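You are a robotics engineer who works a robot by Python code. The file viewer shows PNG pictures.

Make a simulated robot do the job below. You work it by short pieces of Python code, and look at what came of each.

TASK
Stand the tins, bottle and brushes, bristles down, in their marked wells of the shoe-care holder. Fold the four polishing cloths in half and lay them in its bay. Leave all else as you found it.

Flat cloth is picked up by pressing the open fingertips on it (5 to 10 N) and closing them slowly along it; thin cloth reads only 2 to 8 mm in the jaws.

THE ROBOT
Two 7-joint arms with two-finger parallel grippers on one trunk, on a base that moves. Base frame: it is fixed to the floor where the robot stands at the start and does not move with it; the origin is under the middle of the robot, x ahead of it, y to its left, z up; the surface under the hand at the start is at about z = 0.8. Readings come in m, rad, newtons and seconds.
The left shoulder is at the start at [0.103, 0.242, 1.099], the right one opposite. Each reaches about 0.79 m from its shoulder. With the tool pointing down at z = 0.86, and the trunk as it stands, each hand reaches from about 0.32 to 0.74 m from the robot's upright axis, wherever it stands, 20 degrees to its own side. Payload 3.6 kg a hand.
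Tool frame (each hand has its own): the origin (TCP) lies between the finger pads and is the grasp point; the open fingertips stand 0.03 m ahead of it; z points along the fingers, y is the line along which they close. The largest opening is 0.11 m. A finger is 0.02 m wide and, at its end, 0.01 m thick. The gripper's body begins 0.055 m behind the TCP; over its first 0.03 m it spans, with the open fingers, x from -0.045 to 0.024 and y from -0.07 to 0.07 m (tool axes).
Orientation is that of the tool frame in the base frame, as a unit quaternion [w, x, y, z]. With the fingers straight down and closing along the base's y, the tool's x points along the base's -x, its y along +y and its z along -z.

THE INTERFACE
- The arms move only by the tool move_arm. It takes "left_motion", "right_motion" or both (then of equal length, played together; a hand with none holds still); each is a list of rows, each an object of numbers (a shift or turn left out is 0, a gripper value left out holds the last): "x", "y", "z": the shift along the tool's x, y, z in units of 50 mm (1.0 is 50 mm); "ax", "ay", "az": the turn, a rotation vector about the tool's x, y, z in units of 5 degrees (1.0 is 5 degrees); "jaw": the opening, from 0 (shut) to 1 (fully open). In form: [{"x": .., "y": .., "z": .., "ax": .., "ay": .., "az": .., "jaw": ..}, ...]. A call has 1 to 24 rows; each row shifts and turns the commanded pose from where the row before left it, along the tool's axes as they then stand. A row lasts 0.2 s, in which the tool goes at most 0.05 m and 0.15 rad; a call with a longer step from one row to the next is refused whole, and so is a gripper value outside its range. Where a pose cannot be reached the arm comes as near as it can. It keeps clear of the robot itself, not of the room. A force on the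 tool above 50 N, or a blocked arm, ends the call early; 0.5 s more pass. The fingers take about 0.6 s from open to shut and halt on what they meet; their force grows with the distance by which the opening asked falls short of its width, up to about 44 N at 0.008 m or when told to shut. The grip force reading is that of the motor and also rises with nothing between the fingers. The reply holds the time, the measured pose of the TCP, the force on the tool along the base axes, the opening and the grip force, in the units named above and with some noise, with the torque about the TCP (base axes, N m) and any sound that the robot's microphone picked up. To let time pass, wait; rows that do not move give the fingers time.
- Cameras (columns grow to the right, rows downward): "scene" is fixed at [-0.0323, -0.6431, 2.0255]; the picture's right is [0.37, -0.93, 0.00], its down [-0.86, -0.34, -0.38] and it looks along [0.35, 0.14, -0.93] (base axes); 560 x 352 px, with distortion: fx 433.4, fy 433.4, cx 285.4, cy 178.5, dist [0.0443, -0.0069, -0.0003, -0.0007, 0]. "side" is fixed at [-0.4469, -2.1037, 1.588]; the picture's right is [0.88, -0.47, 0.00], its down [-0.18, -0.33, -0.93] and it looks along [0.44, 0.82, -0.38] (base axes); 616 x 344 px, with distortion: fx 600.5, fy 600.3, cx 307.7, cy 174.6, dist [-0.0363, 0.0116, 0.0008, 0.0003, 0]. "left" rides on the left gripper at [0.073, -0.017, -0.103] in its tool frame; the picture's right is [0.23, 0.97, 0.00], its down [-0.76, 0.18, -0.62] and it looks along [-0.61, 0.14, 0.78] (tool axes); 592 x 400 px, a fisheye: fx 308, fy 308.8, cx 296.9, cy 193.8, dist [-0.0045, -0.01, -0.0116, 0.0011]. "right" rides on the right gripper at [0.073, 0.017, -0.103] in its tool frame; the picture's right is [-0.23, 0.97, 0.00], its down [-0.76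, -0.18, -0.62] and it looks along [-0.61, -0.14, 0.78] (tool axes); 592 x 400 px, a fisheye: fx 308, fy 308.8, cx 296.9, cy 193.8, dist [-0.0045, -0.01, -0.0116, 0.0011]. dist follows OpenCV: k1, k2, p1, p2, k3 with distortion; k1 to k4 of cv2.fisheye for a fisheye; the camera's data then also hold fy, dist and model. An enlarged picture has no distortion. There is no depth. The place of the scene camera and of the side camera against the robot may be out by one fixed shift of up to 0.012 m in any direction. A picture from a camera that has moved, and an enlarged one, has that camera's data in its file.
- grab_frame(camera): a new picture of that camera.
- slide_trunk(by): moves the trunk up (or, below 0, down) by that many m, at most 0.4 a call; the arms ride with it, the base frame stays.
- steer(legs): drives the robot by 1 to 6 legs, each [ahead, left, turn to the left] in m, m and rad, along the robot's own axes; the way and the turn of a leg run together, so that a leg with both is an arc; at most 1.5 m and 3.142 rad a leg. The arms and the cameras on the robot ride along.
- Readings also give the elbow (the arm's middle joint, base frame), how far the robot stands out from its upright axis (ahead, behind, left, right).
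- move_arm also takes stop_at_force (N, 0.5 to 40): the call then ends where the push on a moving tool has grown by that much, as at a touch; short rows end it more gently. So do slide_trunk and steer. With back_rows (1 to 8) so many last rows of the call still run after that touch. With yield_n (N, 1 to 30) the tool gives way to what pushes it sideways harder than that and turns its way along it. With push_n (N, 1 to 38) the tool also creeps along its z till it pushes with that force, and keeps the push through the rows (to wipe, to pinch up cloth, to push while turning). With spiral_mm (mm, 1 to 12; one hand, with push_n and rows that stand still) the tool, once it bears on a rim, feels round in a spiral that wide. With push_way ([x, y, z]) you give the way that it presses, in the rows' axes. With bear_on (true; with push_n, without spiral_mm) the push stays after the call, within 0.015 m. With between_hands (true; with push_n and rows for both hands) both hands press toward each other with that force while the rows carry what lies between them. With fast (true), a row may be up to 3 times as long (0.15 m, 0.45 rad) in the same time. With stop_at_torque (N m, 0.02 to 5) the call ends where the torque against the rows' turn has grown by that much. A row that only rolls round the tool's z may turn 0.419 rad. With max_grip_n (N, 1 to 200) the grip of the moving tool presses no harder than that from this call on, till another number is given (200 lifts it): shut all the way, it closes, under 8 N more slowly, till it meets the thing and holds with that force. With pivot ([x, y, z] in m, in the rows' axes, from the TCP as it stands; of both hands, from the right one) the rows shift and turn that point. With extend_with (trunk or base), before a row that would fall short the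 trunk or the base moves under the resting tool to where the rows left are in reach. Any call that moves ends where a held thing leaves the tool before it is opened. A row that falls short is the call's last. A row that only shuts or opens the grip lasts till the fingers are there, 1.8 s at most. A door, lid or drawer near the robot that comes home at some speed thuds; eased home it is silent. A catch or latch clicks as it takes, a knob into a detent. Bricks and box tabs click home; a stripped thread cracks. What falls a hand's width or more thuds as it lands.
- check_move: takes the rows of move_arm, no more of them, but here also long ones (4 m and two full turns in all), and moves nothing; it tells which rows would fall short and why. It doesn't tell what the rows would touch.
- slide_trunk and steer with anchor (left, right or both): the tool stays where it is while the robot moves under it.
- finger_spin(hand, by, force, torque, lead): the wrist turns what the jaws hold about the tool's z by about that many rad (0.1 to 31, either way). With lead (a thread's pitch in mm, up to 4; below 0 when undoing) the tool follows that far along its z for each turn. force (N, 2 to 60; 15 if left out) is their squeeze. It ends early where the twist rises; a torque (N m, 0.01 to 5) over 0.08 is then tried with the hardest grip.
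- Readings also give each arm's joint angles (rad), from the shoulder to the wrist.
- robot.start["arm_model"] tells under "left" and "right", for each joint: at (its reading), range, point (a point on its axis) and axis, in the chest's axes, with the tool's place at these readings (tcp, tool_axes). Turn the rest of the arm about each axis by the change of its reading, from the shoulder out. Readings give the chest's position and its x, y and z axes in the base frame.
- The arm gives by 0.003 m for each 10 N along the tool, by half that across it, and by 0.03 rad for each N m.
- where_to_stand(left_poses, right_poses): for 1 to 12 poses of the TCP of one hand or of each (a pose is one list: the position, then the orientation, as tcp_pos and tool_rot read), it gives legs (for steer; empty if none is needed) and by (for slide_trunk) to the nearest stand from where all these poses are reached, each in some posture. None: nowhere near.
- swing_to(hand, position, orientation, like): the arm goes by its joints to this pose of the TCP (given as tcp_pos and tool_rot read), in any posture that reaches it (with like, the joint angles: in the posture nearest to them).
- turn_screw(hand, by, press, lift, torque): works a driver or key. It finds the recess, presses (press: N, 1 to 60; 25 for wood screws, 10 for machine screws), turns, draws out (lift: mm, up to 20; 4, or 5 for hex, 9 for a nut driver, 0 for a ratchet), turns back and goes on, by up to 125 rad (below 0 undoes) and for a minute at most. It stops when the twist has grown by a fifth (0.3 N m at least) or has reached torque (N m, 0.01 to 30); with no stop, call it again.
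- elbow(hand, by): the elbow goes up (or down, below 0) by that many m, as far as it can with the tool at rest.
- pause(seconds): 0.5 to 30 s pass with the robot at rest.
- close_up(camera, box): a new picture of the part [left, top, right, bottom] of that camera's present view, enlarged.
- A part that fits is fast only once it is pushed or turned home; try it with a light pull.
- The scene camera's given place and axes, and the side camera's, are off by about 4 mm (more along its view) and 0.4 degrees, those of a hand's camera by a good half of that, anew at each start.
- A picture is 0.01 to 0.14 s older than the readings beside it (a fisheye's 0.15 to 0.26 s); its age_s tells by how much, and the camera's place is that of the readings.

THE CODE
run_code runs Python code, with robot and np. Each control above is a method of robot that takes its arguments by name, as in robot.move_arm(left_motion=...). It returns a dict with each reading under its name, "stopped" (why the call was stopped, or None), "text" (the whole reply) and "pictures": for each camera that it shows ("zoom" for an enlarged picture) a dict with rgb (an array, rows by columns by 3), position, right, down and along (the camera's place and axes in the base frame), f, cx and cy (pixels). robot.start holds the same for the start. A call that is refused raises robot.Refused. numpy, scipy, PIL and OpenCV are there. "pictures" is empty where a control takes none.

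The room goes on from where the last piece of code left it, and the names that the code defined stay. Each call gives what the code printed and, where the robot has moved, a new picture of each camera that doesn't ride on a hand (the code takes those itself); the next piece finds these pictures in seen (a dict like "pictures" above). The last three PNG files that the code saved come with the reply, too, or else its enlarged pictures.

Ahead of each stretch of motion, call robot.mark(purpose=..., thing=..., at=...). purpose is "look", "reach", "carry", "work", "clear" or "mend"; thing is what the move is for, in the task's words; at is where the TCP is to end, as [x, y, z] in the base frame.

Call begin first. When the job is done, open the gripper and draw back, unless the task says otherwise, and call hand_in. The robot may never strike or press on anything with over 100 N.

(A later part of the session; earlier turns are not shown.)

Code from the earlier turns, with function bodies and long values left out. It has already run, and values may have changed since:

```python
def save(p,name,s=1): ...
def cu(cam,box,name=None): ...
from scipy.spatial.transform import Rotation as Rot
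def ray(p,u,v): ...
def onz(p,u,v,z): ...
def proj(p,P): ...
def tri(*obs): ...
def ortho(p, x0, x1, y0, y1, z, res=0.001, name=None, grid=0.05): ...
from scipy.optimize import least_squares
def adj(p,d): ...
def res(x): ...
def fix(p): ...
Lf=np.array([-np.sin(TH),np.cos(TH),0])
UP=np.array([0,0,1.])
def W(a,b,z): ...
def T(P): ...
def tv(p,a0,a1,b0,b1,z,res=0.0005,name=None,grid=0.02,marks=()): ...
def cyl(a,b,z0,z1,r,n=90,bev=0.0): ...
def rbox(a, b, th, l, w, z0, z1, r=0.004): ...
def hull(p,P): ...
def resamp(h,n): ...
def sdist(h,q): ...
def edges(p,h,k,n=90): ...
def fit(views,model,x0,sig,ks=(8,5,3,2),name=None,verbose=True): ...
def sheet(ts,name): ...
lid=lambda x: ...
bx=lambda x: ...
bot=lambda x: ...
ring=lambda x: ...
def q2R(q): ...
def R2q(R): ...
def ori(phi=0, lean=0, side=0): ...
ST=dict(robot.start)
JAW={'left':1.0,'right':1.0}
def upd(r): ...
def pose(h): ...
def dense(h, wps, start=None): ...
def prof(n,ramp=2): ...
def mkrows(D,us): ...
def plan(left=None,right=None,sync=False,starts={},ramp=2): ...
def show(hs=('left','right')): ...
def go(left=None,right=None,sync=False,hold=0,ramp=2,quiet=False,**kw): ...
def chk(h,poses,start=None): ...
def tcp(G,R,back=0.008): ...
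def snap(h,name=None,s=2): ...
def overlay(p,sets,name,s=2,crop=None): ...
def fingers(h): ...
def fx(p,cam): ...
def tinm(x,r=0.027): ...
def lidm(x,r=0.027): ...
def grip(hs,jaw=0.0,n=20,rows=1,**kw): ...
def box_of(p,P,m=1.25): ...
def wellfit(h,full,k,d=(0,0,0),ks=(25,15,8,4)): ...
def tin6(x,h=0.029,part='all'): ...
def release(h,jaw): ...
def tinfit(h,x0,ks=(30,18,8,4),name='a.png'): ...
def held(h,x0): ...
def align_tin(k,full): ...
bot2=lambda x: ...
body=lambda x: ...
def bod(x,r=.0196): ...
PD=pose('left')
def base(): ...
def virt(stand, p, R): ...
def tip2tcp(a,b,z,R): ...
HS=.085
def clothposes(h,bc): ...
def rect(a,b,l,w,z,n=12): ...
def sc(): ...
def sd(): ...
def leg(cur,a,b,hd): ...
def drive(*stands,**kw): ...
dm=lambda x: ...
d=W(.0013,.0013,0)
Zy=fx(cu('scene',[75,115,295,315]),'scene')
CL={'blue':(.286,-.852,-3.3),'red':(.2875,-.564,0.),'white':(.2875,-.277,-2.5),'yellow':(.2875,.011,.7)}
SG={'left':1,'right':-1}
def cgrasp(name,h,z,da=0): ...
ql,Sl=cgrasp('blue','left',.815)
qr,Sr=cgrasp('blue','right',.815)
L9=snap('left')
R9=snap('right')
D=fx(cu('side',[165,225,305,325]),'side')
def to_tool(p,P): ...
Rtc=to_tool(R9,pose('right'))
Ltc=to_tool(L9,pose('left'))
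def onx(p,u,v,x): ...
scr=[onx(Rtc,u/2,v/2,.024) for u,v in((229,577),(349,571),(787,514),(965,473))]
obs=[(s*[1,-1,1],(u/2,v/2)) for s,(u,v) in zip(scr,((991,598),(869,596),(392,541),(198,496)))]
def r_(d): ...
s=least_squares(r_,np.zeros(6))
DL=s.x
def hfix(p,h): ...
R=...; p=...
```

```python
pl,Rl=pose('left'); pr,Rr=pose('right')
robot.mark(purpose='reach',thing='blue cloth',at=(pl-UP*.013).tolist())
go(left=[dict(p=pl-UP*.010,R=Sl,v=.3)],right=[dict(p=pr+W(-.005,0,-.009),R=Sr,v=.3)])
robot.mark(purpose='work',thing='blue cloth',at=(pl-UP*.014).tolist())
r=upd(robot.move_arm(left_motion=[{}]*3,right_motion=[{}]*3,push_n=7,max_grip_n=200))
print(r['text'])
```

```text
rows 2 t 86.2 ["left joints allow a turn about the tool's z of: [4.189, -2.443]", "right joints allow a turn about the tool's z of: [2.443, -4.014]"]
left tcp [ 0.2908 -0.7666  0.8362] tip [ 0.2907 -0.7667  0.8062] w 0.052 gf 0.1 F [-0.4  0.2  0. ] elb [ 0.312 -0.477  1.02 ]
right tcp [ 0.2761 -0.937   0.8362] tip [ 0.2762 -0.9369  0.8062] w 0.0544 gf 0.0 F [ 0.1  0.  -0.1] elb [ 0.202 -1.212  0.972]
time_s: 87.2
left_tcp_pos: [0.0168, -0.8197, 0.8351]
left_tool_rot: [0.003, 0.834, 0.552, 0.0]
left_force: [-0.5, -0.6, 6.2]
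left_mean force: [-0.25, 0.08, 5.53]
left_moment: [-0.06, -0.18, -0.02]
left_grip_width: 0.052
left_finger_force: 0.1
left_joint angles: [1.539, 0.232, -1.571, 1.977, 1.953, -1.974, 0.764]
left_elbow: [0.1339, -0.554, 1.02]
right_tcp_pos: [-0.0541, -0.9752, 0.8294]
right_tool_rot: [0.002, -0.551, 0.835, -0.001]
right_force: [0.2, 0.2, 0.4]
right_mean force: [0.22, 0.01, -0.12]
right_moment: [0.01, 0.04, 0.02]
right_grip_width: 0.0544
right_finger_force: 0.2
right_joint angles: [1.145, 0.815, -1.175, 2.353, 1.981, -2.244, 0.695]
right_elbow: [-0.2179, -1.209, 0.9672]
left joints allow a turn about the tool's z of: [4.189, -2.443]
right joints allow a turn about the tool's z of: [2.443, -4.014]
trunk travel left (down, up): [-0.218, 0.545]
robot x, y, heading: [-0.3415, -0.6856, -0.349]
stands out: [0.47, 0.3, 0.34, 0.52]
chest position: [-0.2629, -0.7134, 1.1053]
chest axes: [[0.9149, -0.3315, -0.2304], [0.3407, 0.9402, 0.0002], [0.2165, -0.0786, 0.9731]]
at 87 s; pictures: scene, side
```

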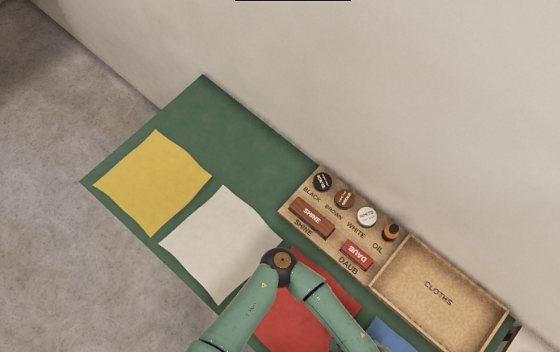

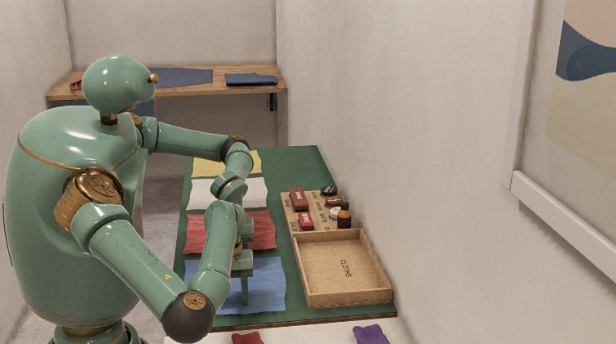

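```python
r=upd(robot.move_arm(left_motion=[{}]*4,right_motion=[{}]*4,push_n=7)); show(); print(r['stopped'],r['left_moment'],r['right_moment'])
if ST['left_force'][2]>4 and ST['right_force'][2]>4:
    js=np.linspace(.48,0,11)[1:]
    rows=[{'jaw':float(j)} for j in js]+[{'jaw':0.0}]
    r=upd(robot.move_arm(left_motion=rows,right_motion=rows,push_n=7)); JAW.update(left=0,right=0); show(); print(r['stopped'],r['time_s'])
    L9=snap('left');R9=snap('right')
    save(np.vstack([L9['rgb'],R9['rgb']]),'l.png',1.5)
    D=fx(cu('side',[165,225,305,325],'a.png'),'side')
```

```text
left tcp [ 0.2908 -0.7665  0.8351] tip [ 0.291  -0.7666  0.8051] w 0.052 gf 0.9 F [ 0.2 -1.3  8.2] elb [ 0.312 -0.477  1.019]
right tcp [ 0.2753 -0.937   0.8288] tip [ 0.2752 -0.937   0.7988] w 0.0513 gf 0.4 F [-1.6  0.2  7.3] elb [ 0.201 -1.212  0.968]
None [-0.1, -0.23, -0.02] [0.04, 0.25, 0.0]
left tcp [ 0.2908 -0.7666  0.835 ] tip [ 0.291  -0.7665  0.805 ] w 0.002 gf 43.5 F [ 1.  -1.8  8.1] elb [ 0.312 -0.478  1.021]
right tcp [ 0.2745 -0.9365  0.8288] tip [ 0.2745 -0.9364  0.7988] w 0.0 gf 31.4 F [-1.9  2.   6.6] elb [ 0.199 -1.212  0.967]
None 92.8
at 93 s; pictures: scene, side, l.png, a.png
```

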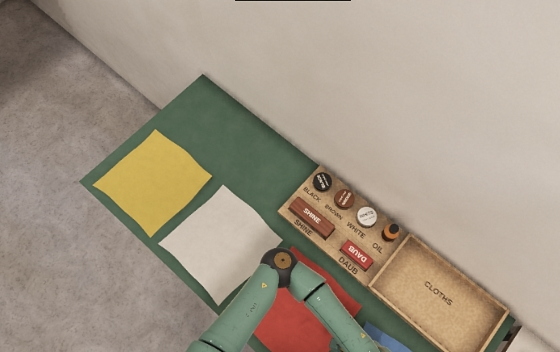

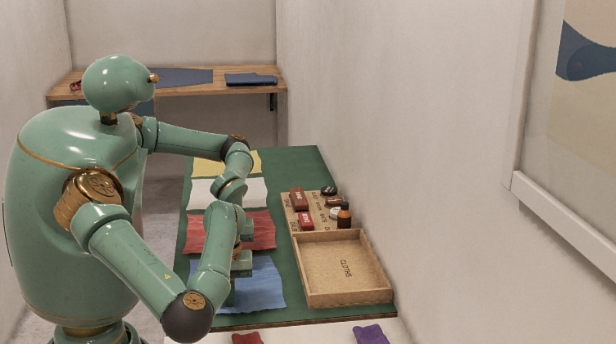

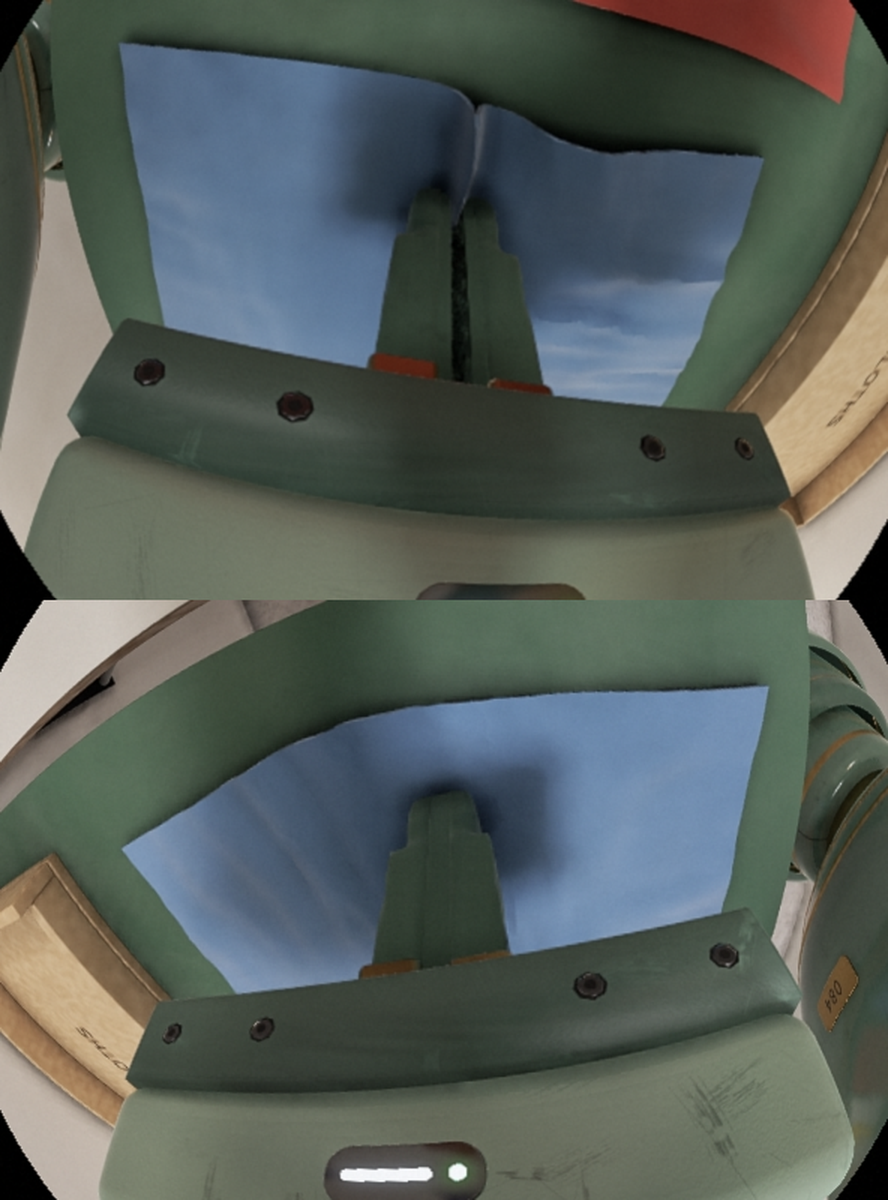

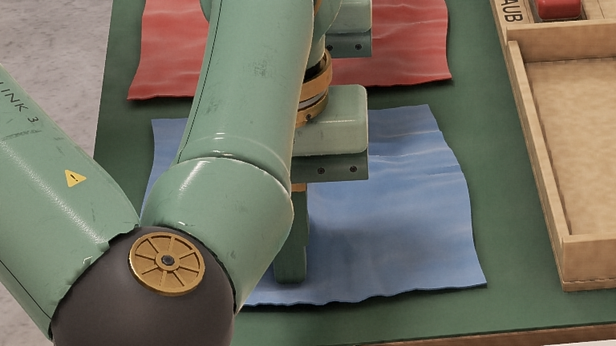

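```python
print(T(ST['left_moment']),T(ST['right_moment']))
for h,p,cs,z in(('left',L9,((120,43),(765,157)),.8065),('right',R9,((122,250),(769,86)),.802)):
    c=np.array([T(onz(hfix(p,h),u/1.5,v/1.5,z)) for u,v in cs]); print(h,c,np.linalg.norm(c[0]-c[1]),'mid',c.mean(0),'tcp',T(pose(h)[0]))
    pp,R=pose(h); print('   in tool',[R.inv().apply(W(*k)-pp) for k in c], 'tool z',T(R.apply([0,0,1])))
zl=cu('left',[230,40,390,200],'a.png'); zr=cu('right',[215,50,375,210],'b.png')
tv(D,0.12,0.46,-1.03,-0.68,0.802,0.0006,'t1.png',grid=0.02);
```

```text
[-0.0297 -0.0955  0.    ] [ 0.0412  0.1527 -0.01  ]
left [[ 0.1804 -0.7155  0.8065]
 [ 0.3928 -0.7202  0.8065]] 0.21249348368646312 mid [ 0.2866 -0.7178  0.8065] tcp [ 0.2908 -0.7666  0.835 ]
   in tool [array([ 0.0444, -0.1134,  0.0279]), array([0.0523, 0.0989, 0.0291])] tool z [ 0.0056  0.0008 -1.    ]
right [[ 0.4021 -0.9668  0.802 ]
 [ 0.1573 -0.9616  0.802 ]] 0.24479425744783473 mid [ 0.2797 -0.9642  0.802 ] tcp [ 0.2745 -0.9365  0.8288]
   in tool [array([ 0.0231, -0.1291,  0.0268]), array([0.0318, 0.1155, 0.0266])] tool z [ 0.0008  0.0044 -1.    ]
at 93 s; pictures: a.png, b.png, t1.png
```

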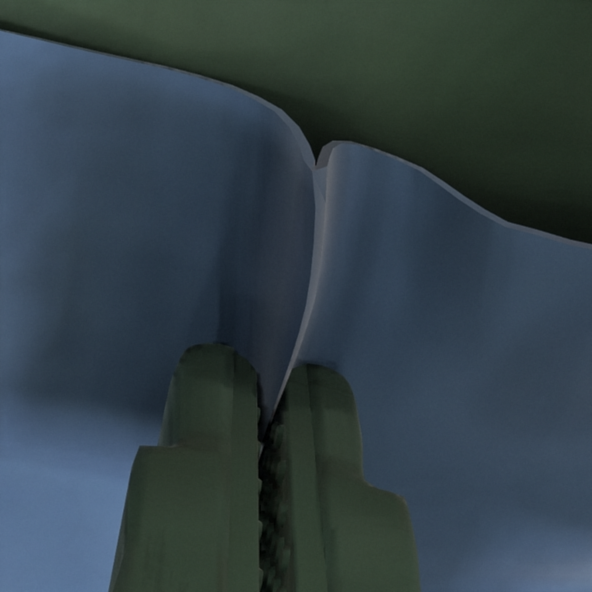

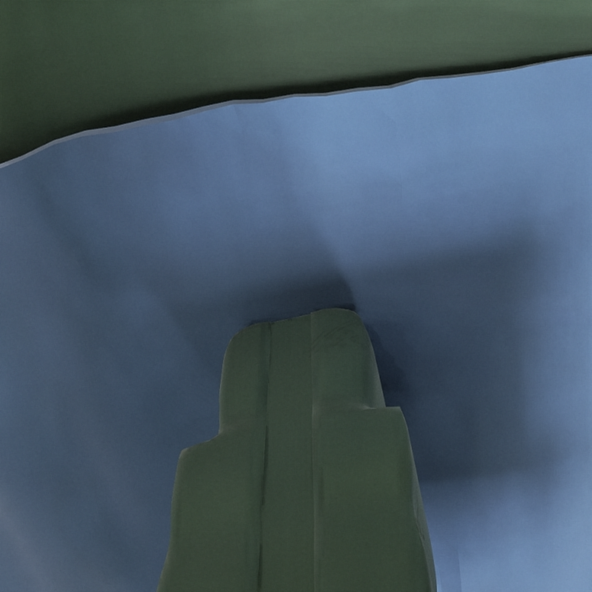

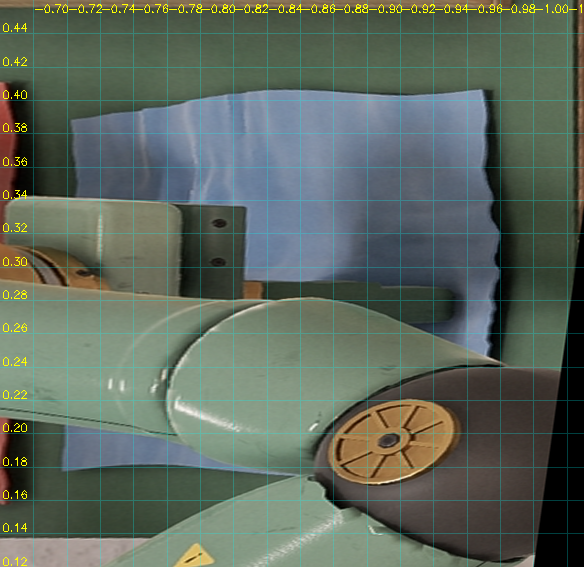

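```python
def lever(h):
    F=ST[h+'_force'][2]; M=T(ST[h+'_moment']); return -M[1]/max(F,1e-3)   # >0: far finger bears
pr,Rr=pose('right'); Sr2=ori(90-3.3,-1.1)
q=pr+W(.0062,.006,0)
robot.mark(purpose='mend',thing='blue cloth',at=q.tolist())
go(right=[dict(p=pr+UP*.012,R=Rr,v=.3,r=0)],quiet=True)
go(right=[dict(p=q+UP*.009,R=Sr2,jaw=.46,v=.15)],hold=1)
go(right=[dict(p=q+UP*.002,R=Sr2,v=.3)],quiet=True)
r=upd(robot.move_arm(right_motion=[{}]*5,push_n=8)); show(); print(T(r['right_moment']),lever('right'))
```

```text
rows 4 t 95.3 ["right joints allow a turn about the tool's z of: [2.443, -4.014]"]
right tcp [ 0.281  -0.9301  0.838 ] tip [ 0.2806 -0.9301  0.808 ] w 0.0503 gf 0.1 F [ 0.1 -0.1  0. ] elb [ 0.212 -1.206  0.975]
left tcp [ 0.2908 -0.7667  0.835 ] tip [ 0.291  -0.7666  0.805 ] w 0.002 gf 44.2 F [ 1.  -1.9  7.5] elb [ 0.312 -0.478  1.021]
right tcp [ 0.2802 -0.9304  0.829 ] tip [ 0.2797 -0.9304  0.799 ] w 0.05 gf 0.0 F [-1.8 -0.5 10.1] elb [ 0.208 -1.205  0.969]
[-0.046  -0.2287 -0.01  ] 0.022640166230444552
at 97 s; pictures: scene, side
```

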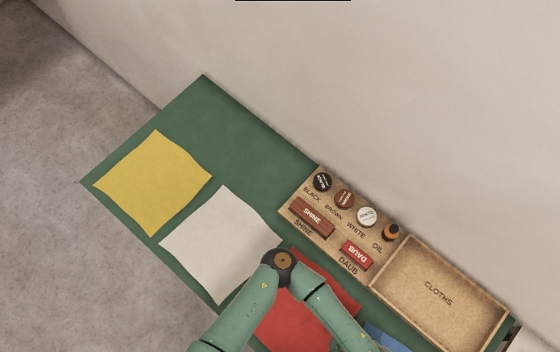

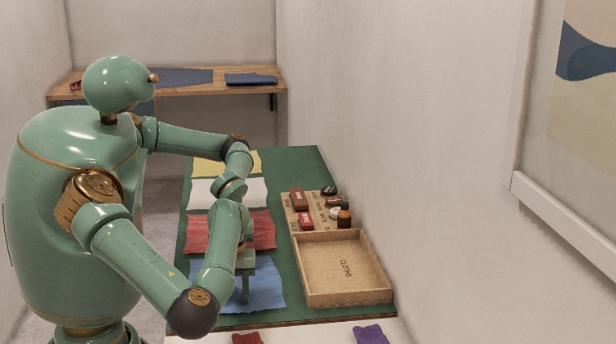

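```python
def lever(h):
    F=T(ST[h+'_force']); M=T(ST[h+'_moment']); return (-0.028*F[0]-M[1])/max(F[2],1e-3)
def leanrow(h,deg):
    R=pose(h)[1]; w=R.inv().apply(-Lf*np.radians(deg)); d=np.cross(w,[0,0,-.028])
    return dict(zip(('x','y','z','ax','ay','az'),[float(v) for v in np.r_[d/.05,np.degrees(w)/5]]))
def mlean(h): return np.degrees(np.arcsin(T(pose(h)[1].apply([0,0,1]))[0]))
print(mlean('right'))
r=upd(robot.move_arm(right_motion=[leanrow('right',.55),{},{}],push_n=8)); show(['right']); print(T(r['right_moment']),lever('right'),mlean('right'))
```

```text
-1.0541118979848425
right tcp [ 0.2799 -0.9304  0.8288] tip [ 0.2796 -0.9305  0.7988] w 0.05 gf 0.0 F [-1.6 -0.3  9.7] elb [ 0.208 -1.205  0.969]
[-0.054  -0.1466  0.    ] 0.019754022513430326 -0.6416712349648933
at 98 s; pictures: scene, side
```

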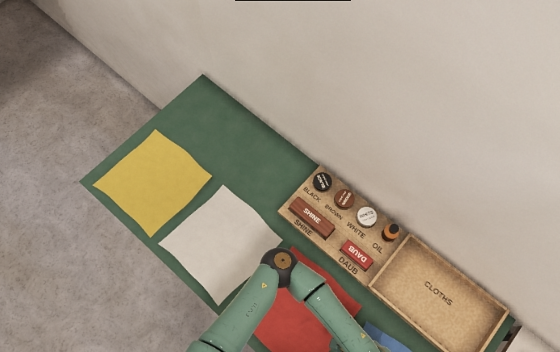

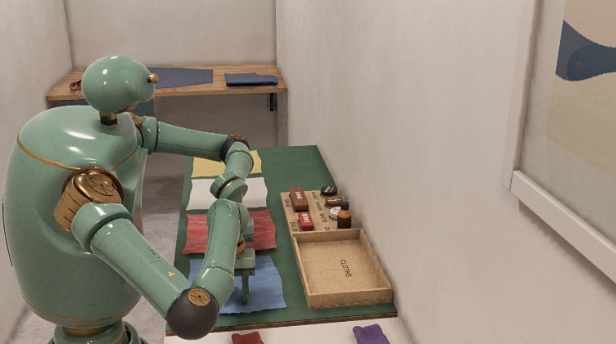

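```python
r=upd(robot.move_arm(right_motion=[leanrow('right',.38),{},{}],push_n=8)); show(['right']); print(T(r['right_moment']),lever('right'),mlean('right'))
if abs(lever('right'))<.012:
    js=np.linspace(.46,0,11)[1:]
    rows=[{'jaw':float(j)} for j in js]
    r=upd(robot.move_arm(right_motion=rows,push_n=8)); JAW.update(right=0); show(); print(r['stopped'],r['time_s'])
    L9=snap('left');R9=snap('right')
    save(np.vstack([L9['rgb'],R9['rgb']]),'l.png',1.5)
```

```text
right tcp [ 0.2799 -0.9304  0.8288] tip [ 0.2796 -0.9305  0.7988] w 0.05 gf 0.0 F [-0.9  0.   6.6] elb [ 0.208 -1.205  0.969]
[ 0.0161 -0.0155  0.02  ] 0.005970683861603179 -0.5500485699261954
left tcp [ 0.2908 -0.7667  0.835 ] tip [ 0.291  -0.7666  0.805 ] w 0.002 gf 43.7 F [ 0.5 -1.7  7.7] elb [ 0.312 -0.478  1.021]
right tcp [ 0.28   -0.9305  0.8288] tip [ 0.2798 -0.9305  0.7988] w 0.0088 gf 41.5 F [-0.9 -0.   7. ] elb [ 0.207 -1.206  0.969]
None 102.9
at 103 s; pictures: scene, side, l.png
```

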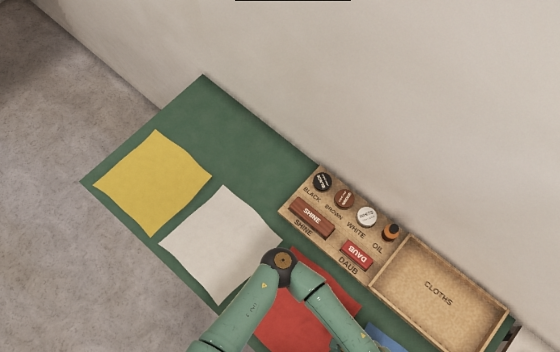

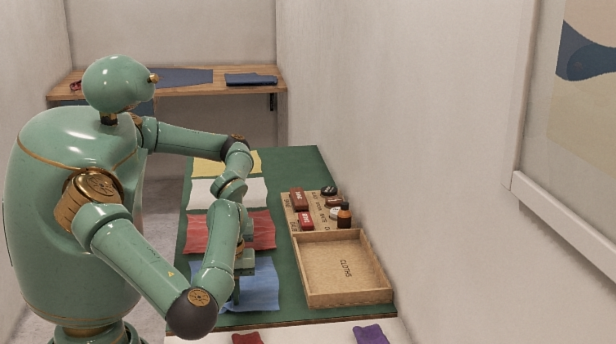

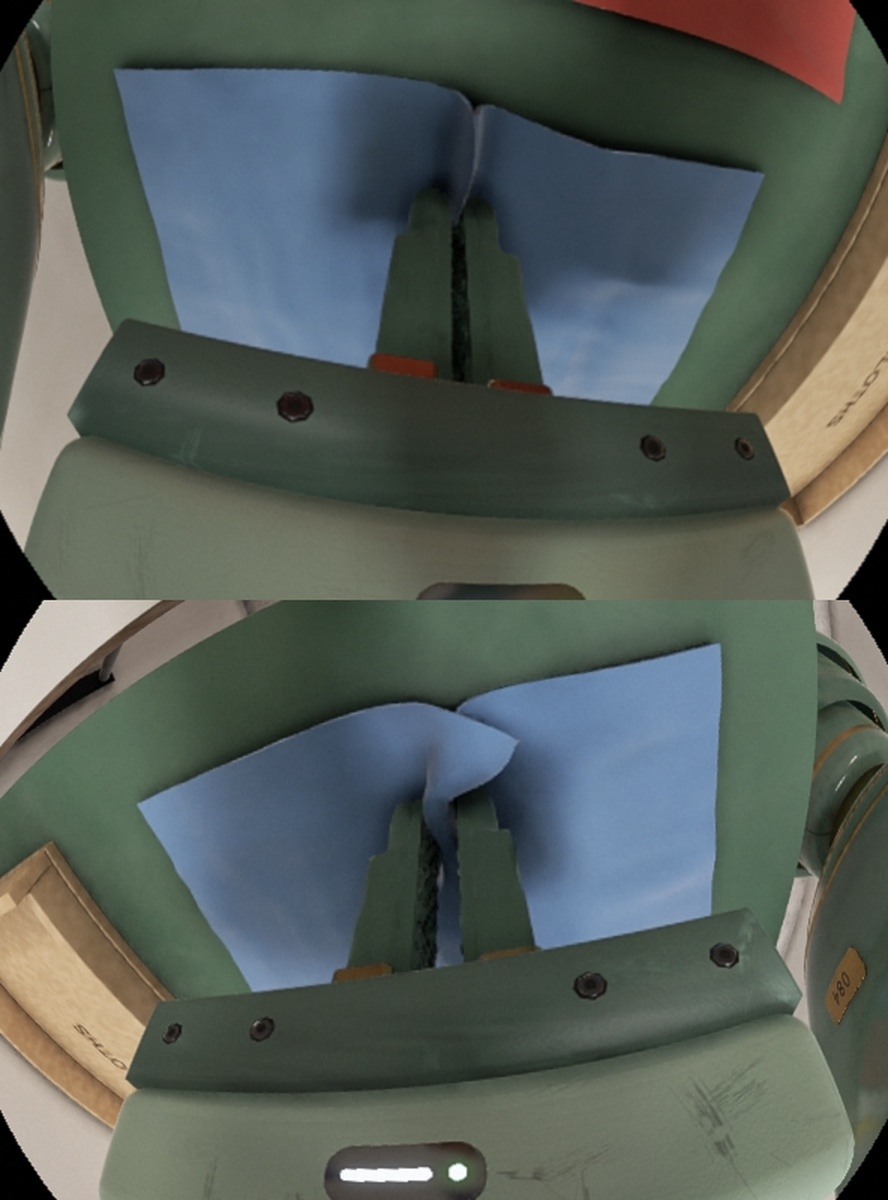

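```python
def corners(h,p,cs,z,s=1.5):
    pp,R=pose(h); c=[onz(hfix(p,h),u/s,v/s,z) for u,v in cs]; print(h,[R.inv().apply(k-pp).round(4) for k in c])
corners('left',L9,((114,69),(765,174)),.8065); corners('right',R9,((137,204),(721,43)),.802)
PAIR={}
def setpair():
    P={h:pose(h) for h in SG}; tips={h:P[h][0]+P[h][1].apply([0,0,.03]) for h in SG}
    c=(tips['left']+tips['right'])/2; d=T(tips['left']-tips['right']); yaw=np.arctan2(-d[0],d[1])
    U=Rot.from_rotvec(UP*yaw).inv()
    for h in SG: PAIR[h]=(U.apply(tips[h]-c),ori(-90*SG[h]))
    PAIR['c']=T(c); PAIR['yaw']=np.degrees(yaw); print('pair',PAIR['c'],PAIR['yaw'],np.linalg.norm(d[:2]))
def pair(a,b,z,lean=0,yaw=0,spread=0,**kw):
    out={}
    for h in SG:
        o,R0_=PAIR[h]; Y=Rot.from_rotvec(UP*np.radians(yaw)); R=Y*Rot.from_rotvec(-Lf*np.radians(lean))*R0_
        out[h]=dict(p=W(a,b,z)+Y.apply(o+Lf*SG[h]*spread)-R.apply([0,0,.03]),R=R,**kw)
    return out
def gopair(wps,**kw): return go(left=[w['left'] for w in wps],right=[w['right'] for w in wps],sync=True,**kw)
def chkpair(wps):
    m,_=plan([w['left'] for w in wps],[w['right'] for w in wps],True)
    n=len(m['left_motion'])
    if n>24:
        m={}
        for h in SG:
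            p,R=pose(h); rows=[]
            for w in wps:
                q,S=w[h]['p'],w[h]['R']; rows.append(dict(zip(('x','y','z','ax','ay','az'),[float(v) for v in np.r_[R.inv().apply(q-p)/.05,np.degrees((R.inv()*S).as_rotvec())/5]]))); p,R=q,S
            m[h+'_motion']=rows
    t=robot.check_move(**m)['text']; print(n,t); return 'every row' in t
setpair(); c=PAIR['c']
wps=[pair(c[0],c[1],.96,0,PAIR['yaw'],v=.55,r=.05),pair(.60,-.822,.965,32,0,v=.7)]
if chkpair(wps+[pair(.635,-.822,.91,32),pair(.515,-.822,.82,32)]):
    robot.mark(purpose='work',thing='blue cloth',at=wps[0]['left']['p'].tolist())
    gopair(wps[:1])
    L9=snap('left');R9=snap('right')
    save(np.vstack([L9['rgb'],R9['rgb']]),'l.png',1.5)
    D=fx(cu('side',[165,180,325,325],'a.png'),'side')
```

```text
left [array([ 0.0357, -0.1161,  0.0279]), array([0.0468, 0.1025, 0.0291])]
right [array([ 0.0389, -0.1074,  0.0263]), array([0.047 , 0.0962, 0.0272])]
pair [ 0.2854 -0.8486  0.8019] -3.9000577847164113 0.16421981446470238
21 every row is in reach
rows 8 t 105.1 ["left joints allow a turn about the tool's z of: [4.363, -3.142]", "right joints allow a turn about the tool's z of: [3.142, -4.189]"]
left tcp [ 0.2916 -0.7668  0.9908] tip [ 0.2914 -0.767   0.9608] w 0.002 gf 43.8 F [-0.3 -0.7 -0.2] elb [ 0.319 -0.48   1.149]
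right tcp [ 0.2802 -0.93    0.9839] tip [ 0.28   -0.93    0.9539] w 0.0024 gf 12.6 F [ 0.1  0.7 -0.3] elb [ 0.246 -1.207  1.1  ]
at 107 s; pictures: scene, side, l.png, a.png
```

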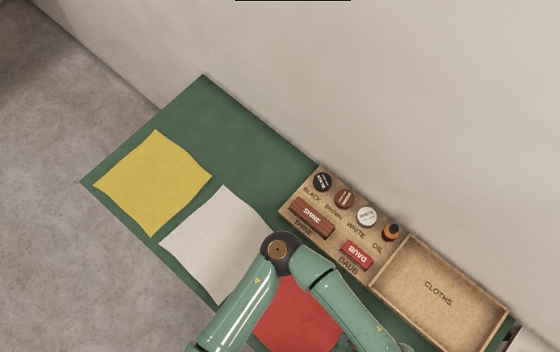

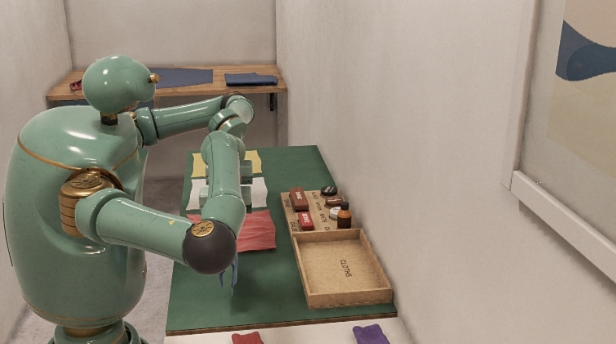

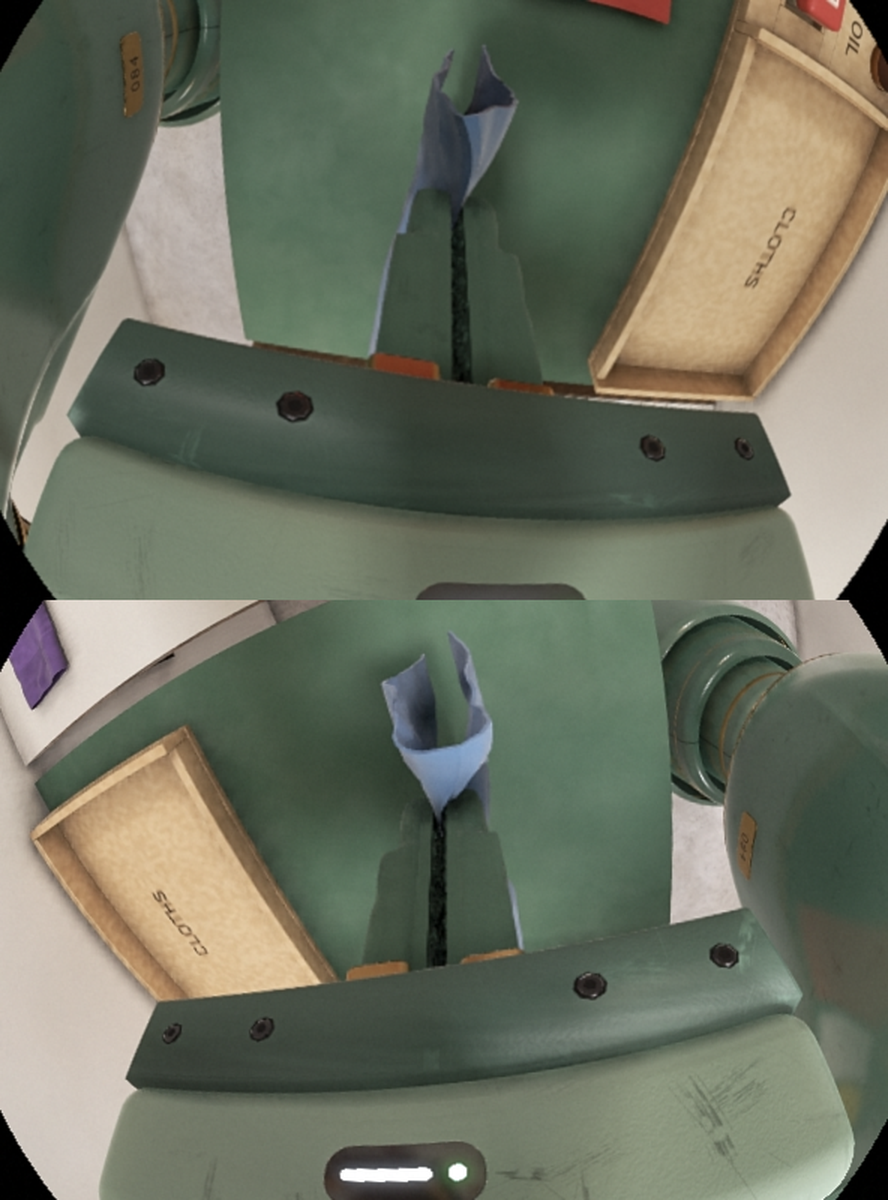

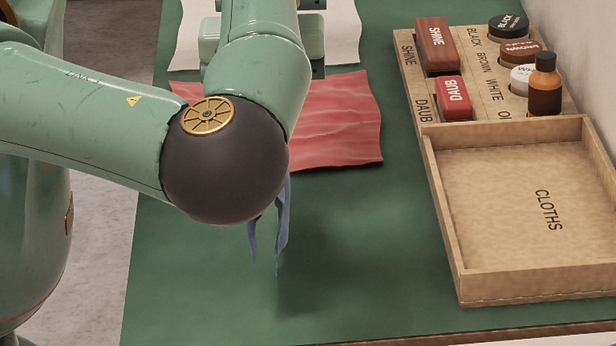

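```python
wps=[pair(.54,-.822,.975,28,0,v=.7),pair(.622,-.822,.945,32,0,v=.45)]
robot.mark(purpose='carry',thing='blue cloth',at=pair(.505,-.822,.82,32)['left']['p'].tolist())
gopair(wps)
def look(box=(270,170,400,315)):
    global L9,R9,D,Zb
    L9=snap('left');R9=snap('right')
    save(np.vstack([L9['rgb'],R9['rgb']]),'l.png',1.3)
    D=fx(cu('side',list(box)),'side'); save(D,'a.png',1.6)
look()
```

```text
rows 14 t 110.6 ["left joints allow a turn about the tool's z of: [2.793, -3.142]", "right joints allow a turn about the tool's z of: [3.84, -2.793]"]
left tcp [ 0.6065 -0.7403  0.9738] tip [ 0.6224 -0.7402  0.9483] w 0.002 gf 44.2 F [-1.2 -0.1  0.1] elb [ 0.325 -0.522  1.078]
right tcp [ 0.6065 -0.9036  0.9687] tip [ 0.6225 -0.9037  0.9433] w 0.0024 gf 12.6 F [ 0.4  0.5 -0.3] elb [ 0.301 -1.067  1.005]
at 112 s; pictures: scene, side, l.png, a.png
```

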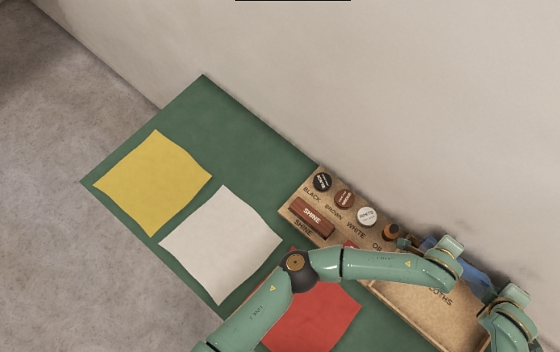

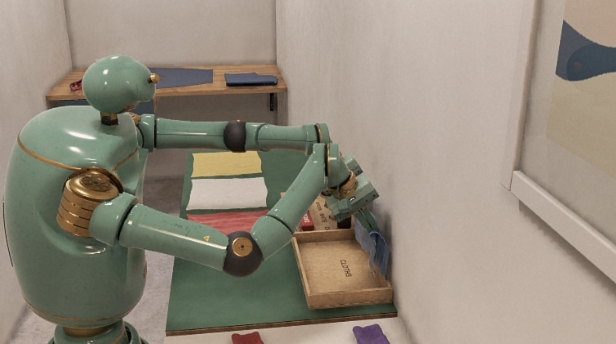

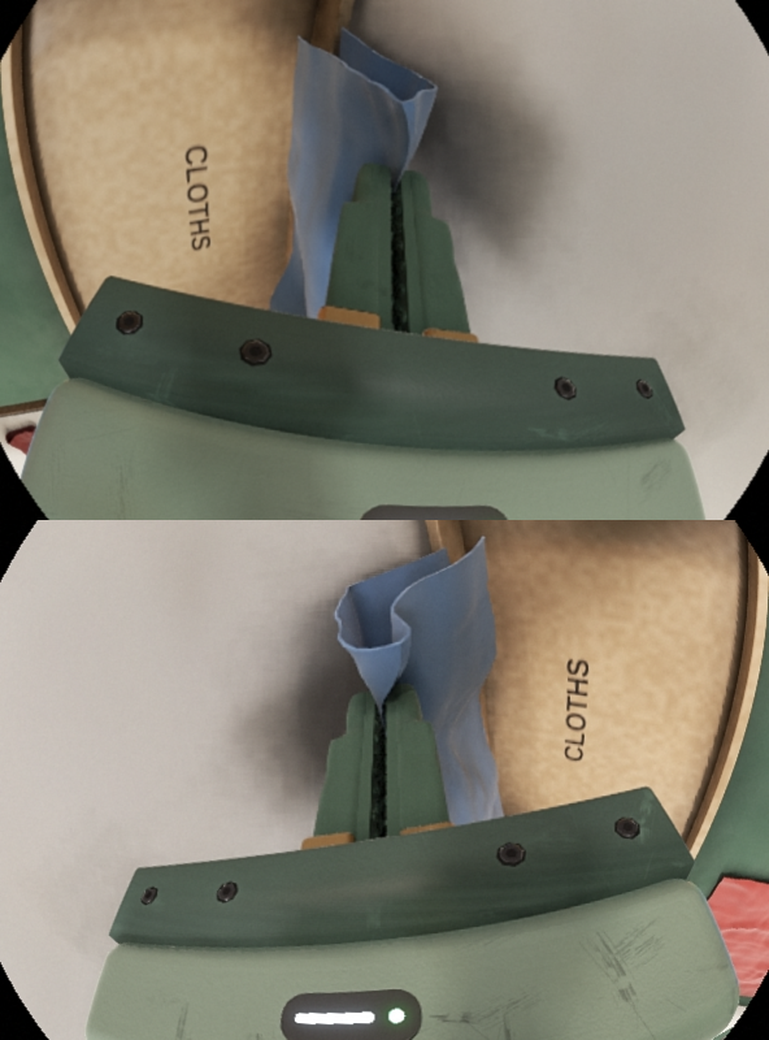

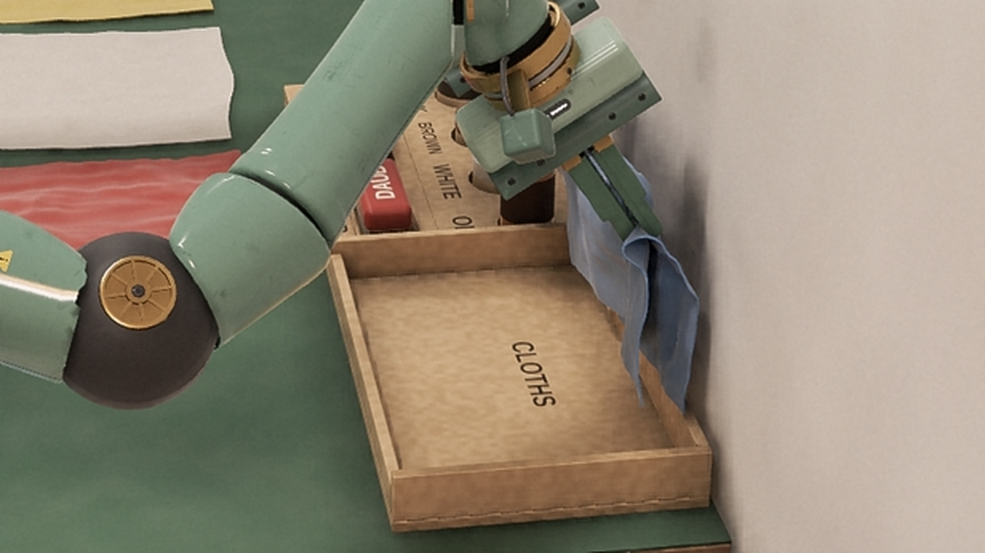

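```python
wps=[pair(.608,-.822,.919,32,v=.35,r=.015),pair(.583,-.822,.893,32,v=.35),pair(.552,-.822,.858,32,v=.35),pair(.512,-.822,.825,32,v=.35)]
gopair(wps)
look()
```

```text
rows 12 t 114.9 ["left joints allow a turn about the tool's z of: [3.491, -3.491]", "right joints allow a turn about the tool's z of: [3.491, -3.142]"]
left tcp [ 0.4962 -0.7403  0.8531] tip [ 0.5122 -0.7403  0.8278] w 0.002 gf 44.0 F [-0.9 -0.   0.2] elb [ 0.304 -0.465  0.999]
right tcp [ 0.4962 -0.9038  0.8473] tip [ 0.5121 -0.9038  0.8218] w 0.0024 gf 12.7 F [0.1 0.4 0.1] elb [ 0.229 -1.12   0.911]
at 115 s; pictures: scene, side, l.png, a.png
```

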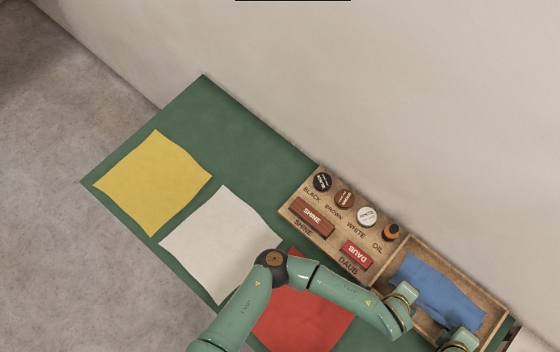

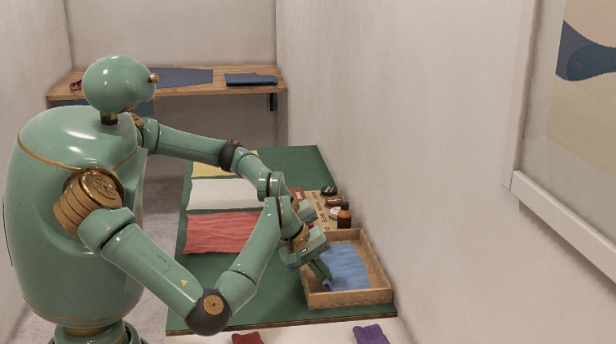

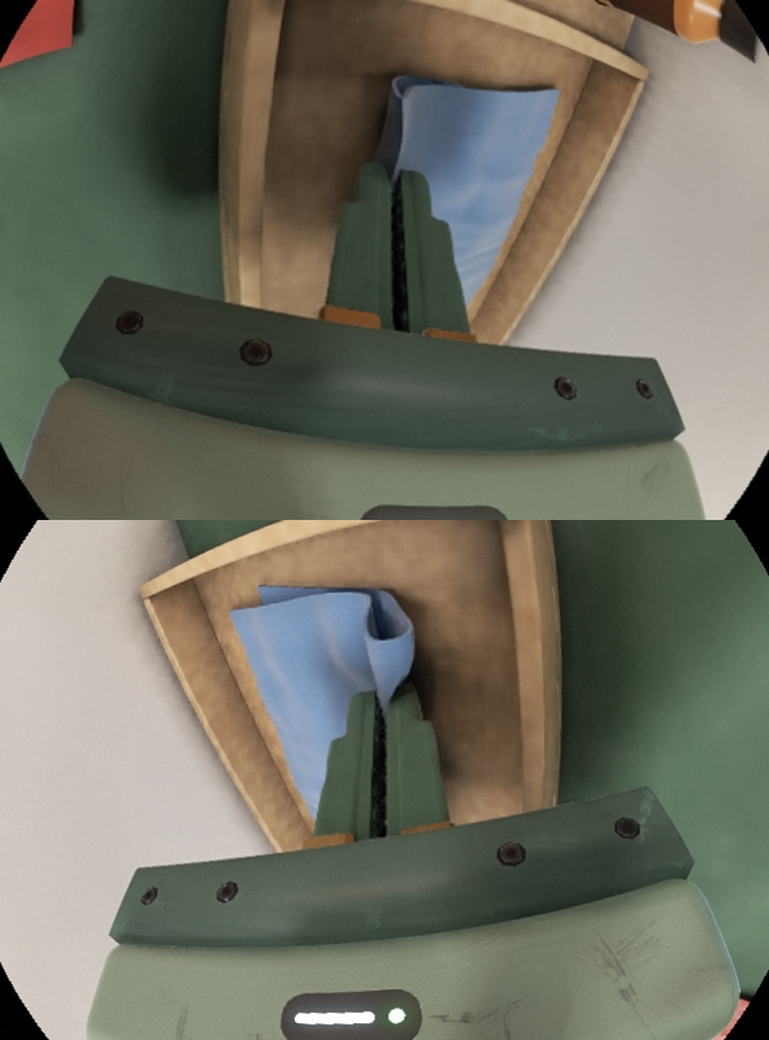

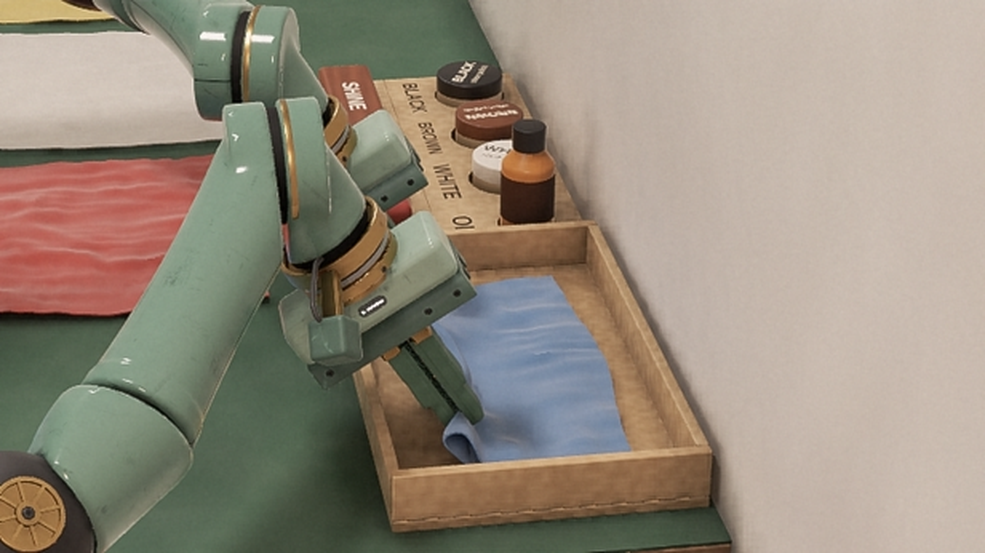

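```python
LEAN={'left':.5,'right':-.55}; ZT={'left':.805,'right':.799}; DAH={'left':0.,'right':-.003}
def cgrasp(name,h,dz):
    a,b,yaw=CL[name]; y=np.radians(yaw); s=SG[h]; R=ori(-90*s+yaw,LEAN[h])
    return tip2tcp(a-s*HS*np.sin(y)+DAH[h],b+s*HS*np.cos(y),ZT[h]+dz,R),R
def cw(name,dz,off=(0,0,0),**kw):
    return {h:dict(p=cgrasp(name,h,dz)[0]+W(*off),R=cgrasp(name,h,dz)[1],**kw) for h in SG}
wps=[pair(.500,-.822,.855,32,v=.4,r=.015),pair(.47,-.80,.90,25,v=.8,jaw=.3),cw('red',.06,(0.01,-.03,0),jaw=.46),cw('red',.012,v=.7)]
if chkpair(wps):
    robot.mark(purpose='clear',thing='blue cloth',at=wps[1]['left']['p'].tolist())
    r=upd(robot.move_arm(left_motion=[{'jaw':.16}],right_motion=[{'jaw':.16}])); JAW.update(left=.16,right=.16)
    robot.mark(purpose='reach',thing='red cloth',at=cw('red',0)['left']['p'].tolist())
    gopair(wps)
    L9=snap('left');R9=snap('right')
    save(np.vstack([L9['rgb'],R9['rgb']]),'l.png',1.5)
    Zb=fx(cu('scene',[360,222,520,352]),'scene'); tv(Zb,0.44,0.68,-1.0,-0.64,0.81,0.0004,'t1.png',grid=0.02)
    D=fx(cu('side',[285,220,400,315]),'side'); save(D,'a.png',1.6)
```

```text
13 every row is in reach
rows 13 t 118.7 ["left joints allow a turn about the tool's z of: [3.142, -2.793]", "right joints allow a turn about the tool's z of: [2.269, -4.189]"]
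left tcp [ 0.2871 -0.4785  0.847 ] tip [ 0.2873 -0.4786  0.817 ] w 0.049 gf 0.1 F [-0.4 -0.  -0.1] elb [ 0.131 -0.234  1.05 ]
right tcp [ 0.2836 -0.6481  0.8402] tip [ 0.2834 -0.6481  0.8102] w 0.05 gf 0.1 F [-0.2 -0.1  0. ] elb [ 0.284 -0.931  0.967]
at 119 s; pictures: scene, side, l.png, t1.png, a.png
```

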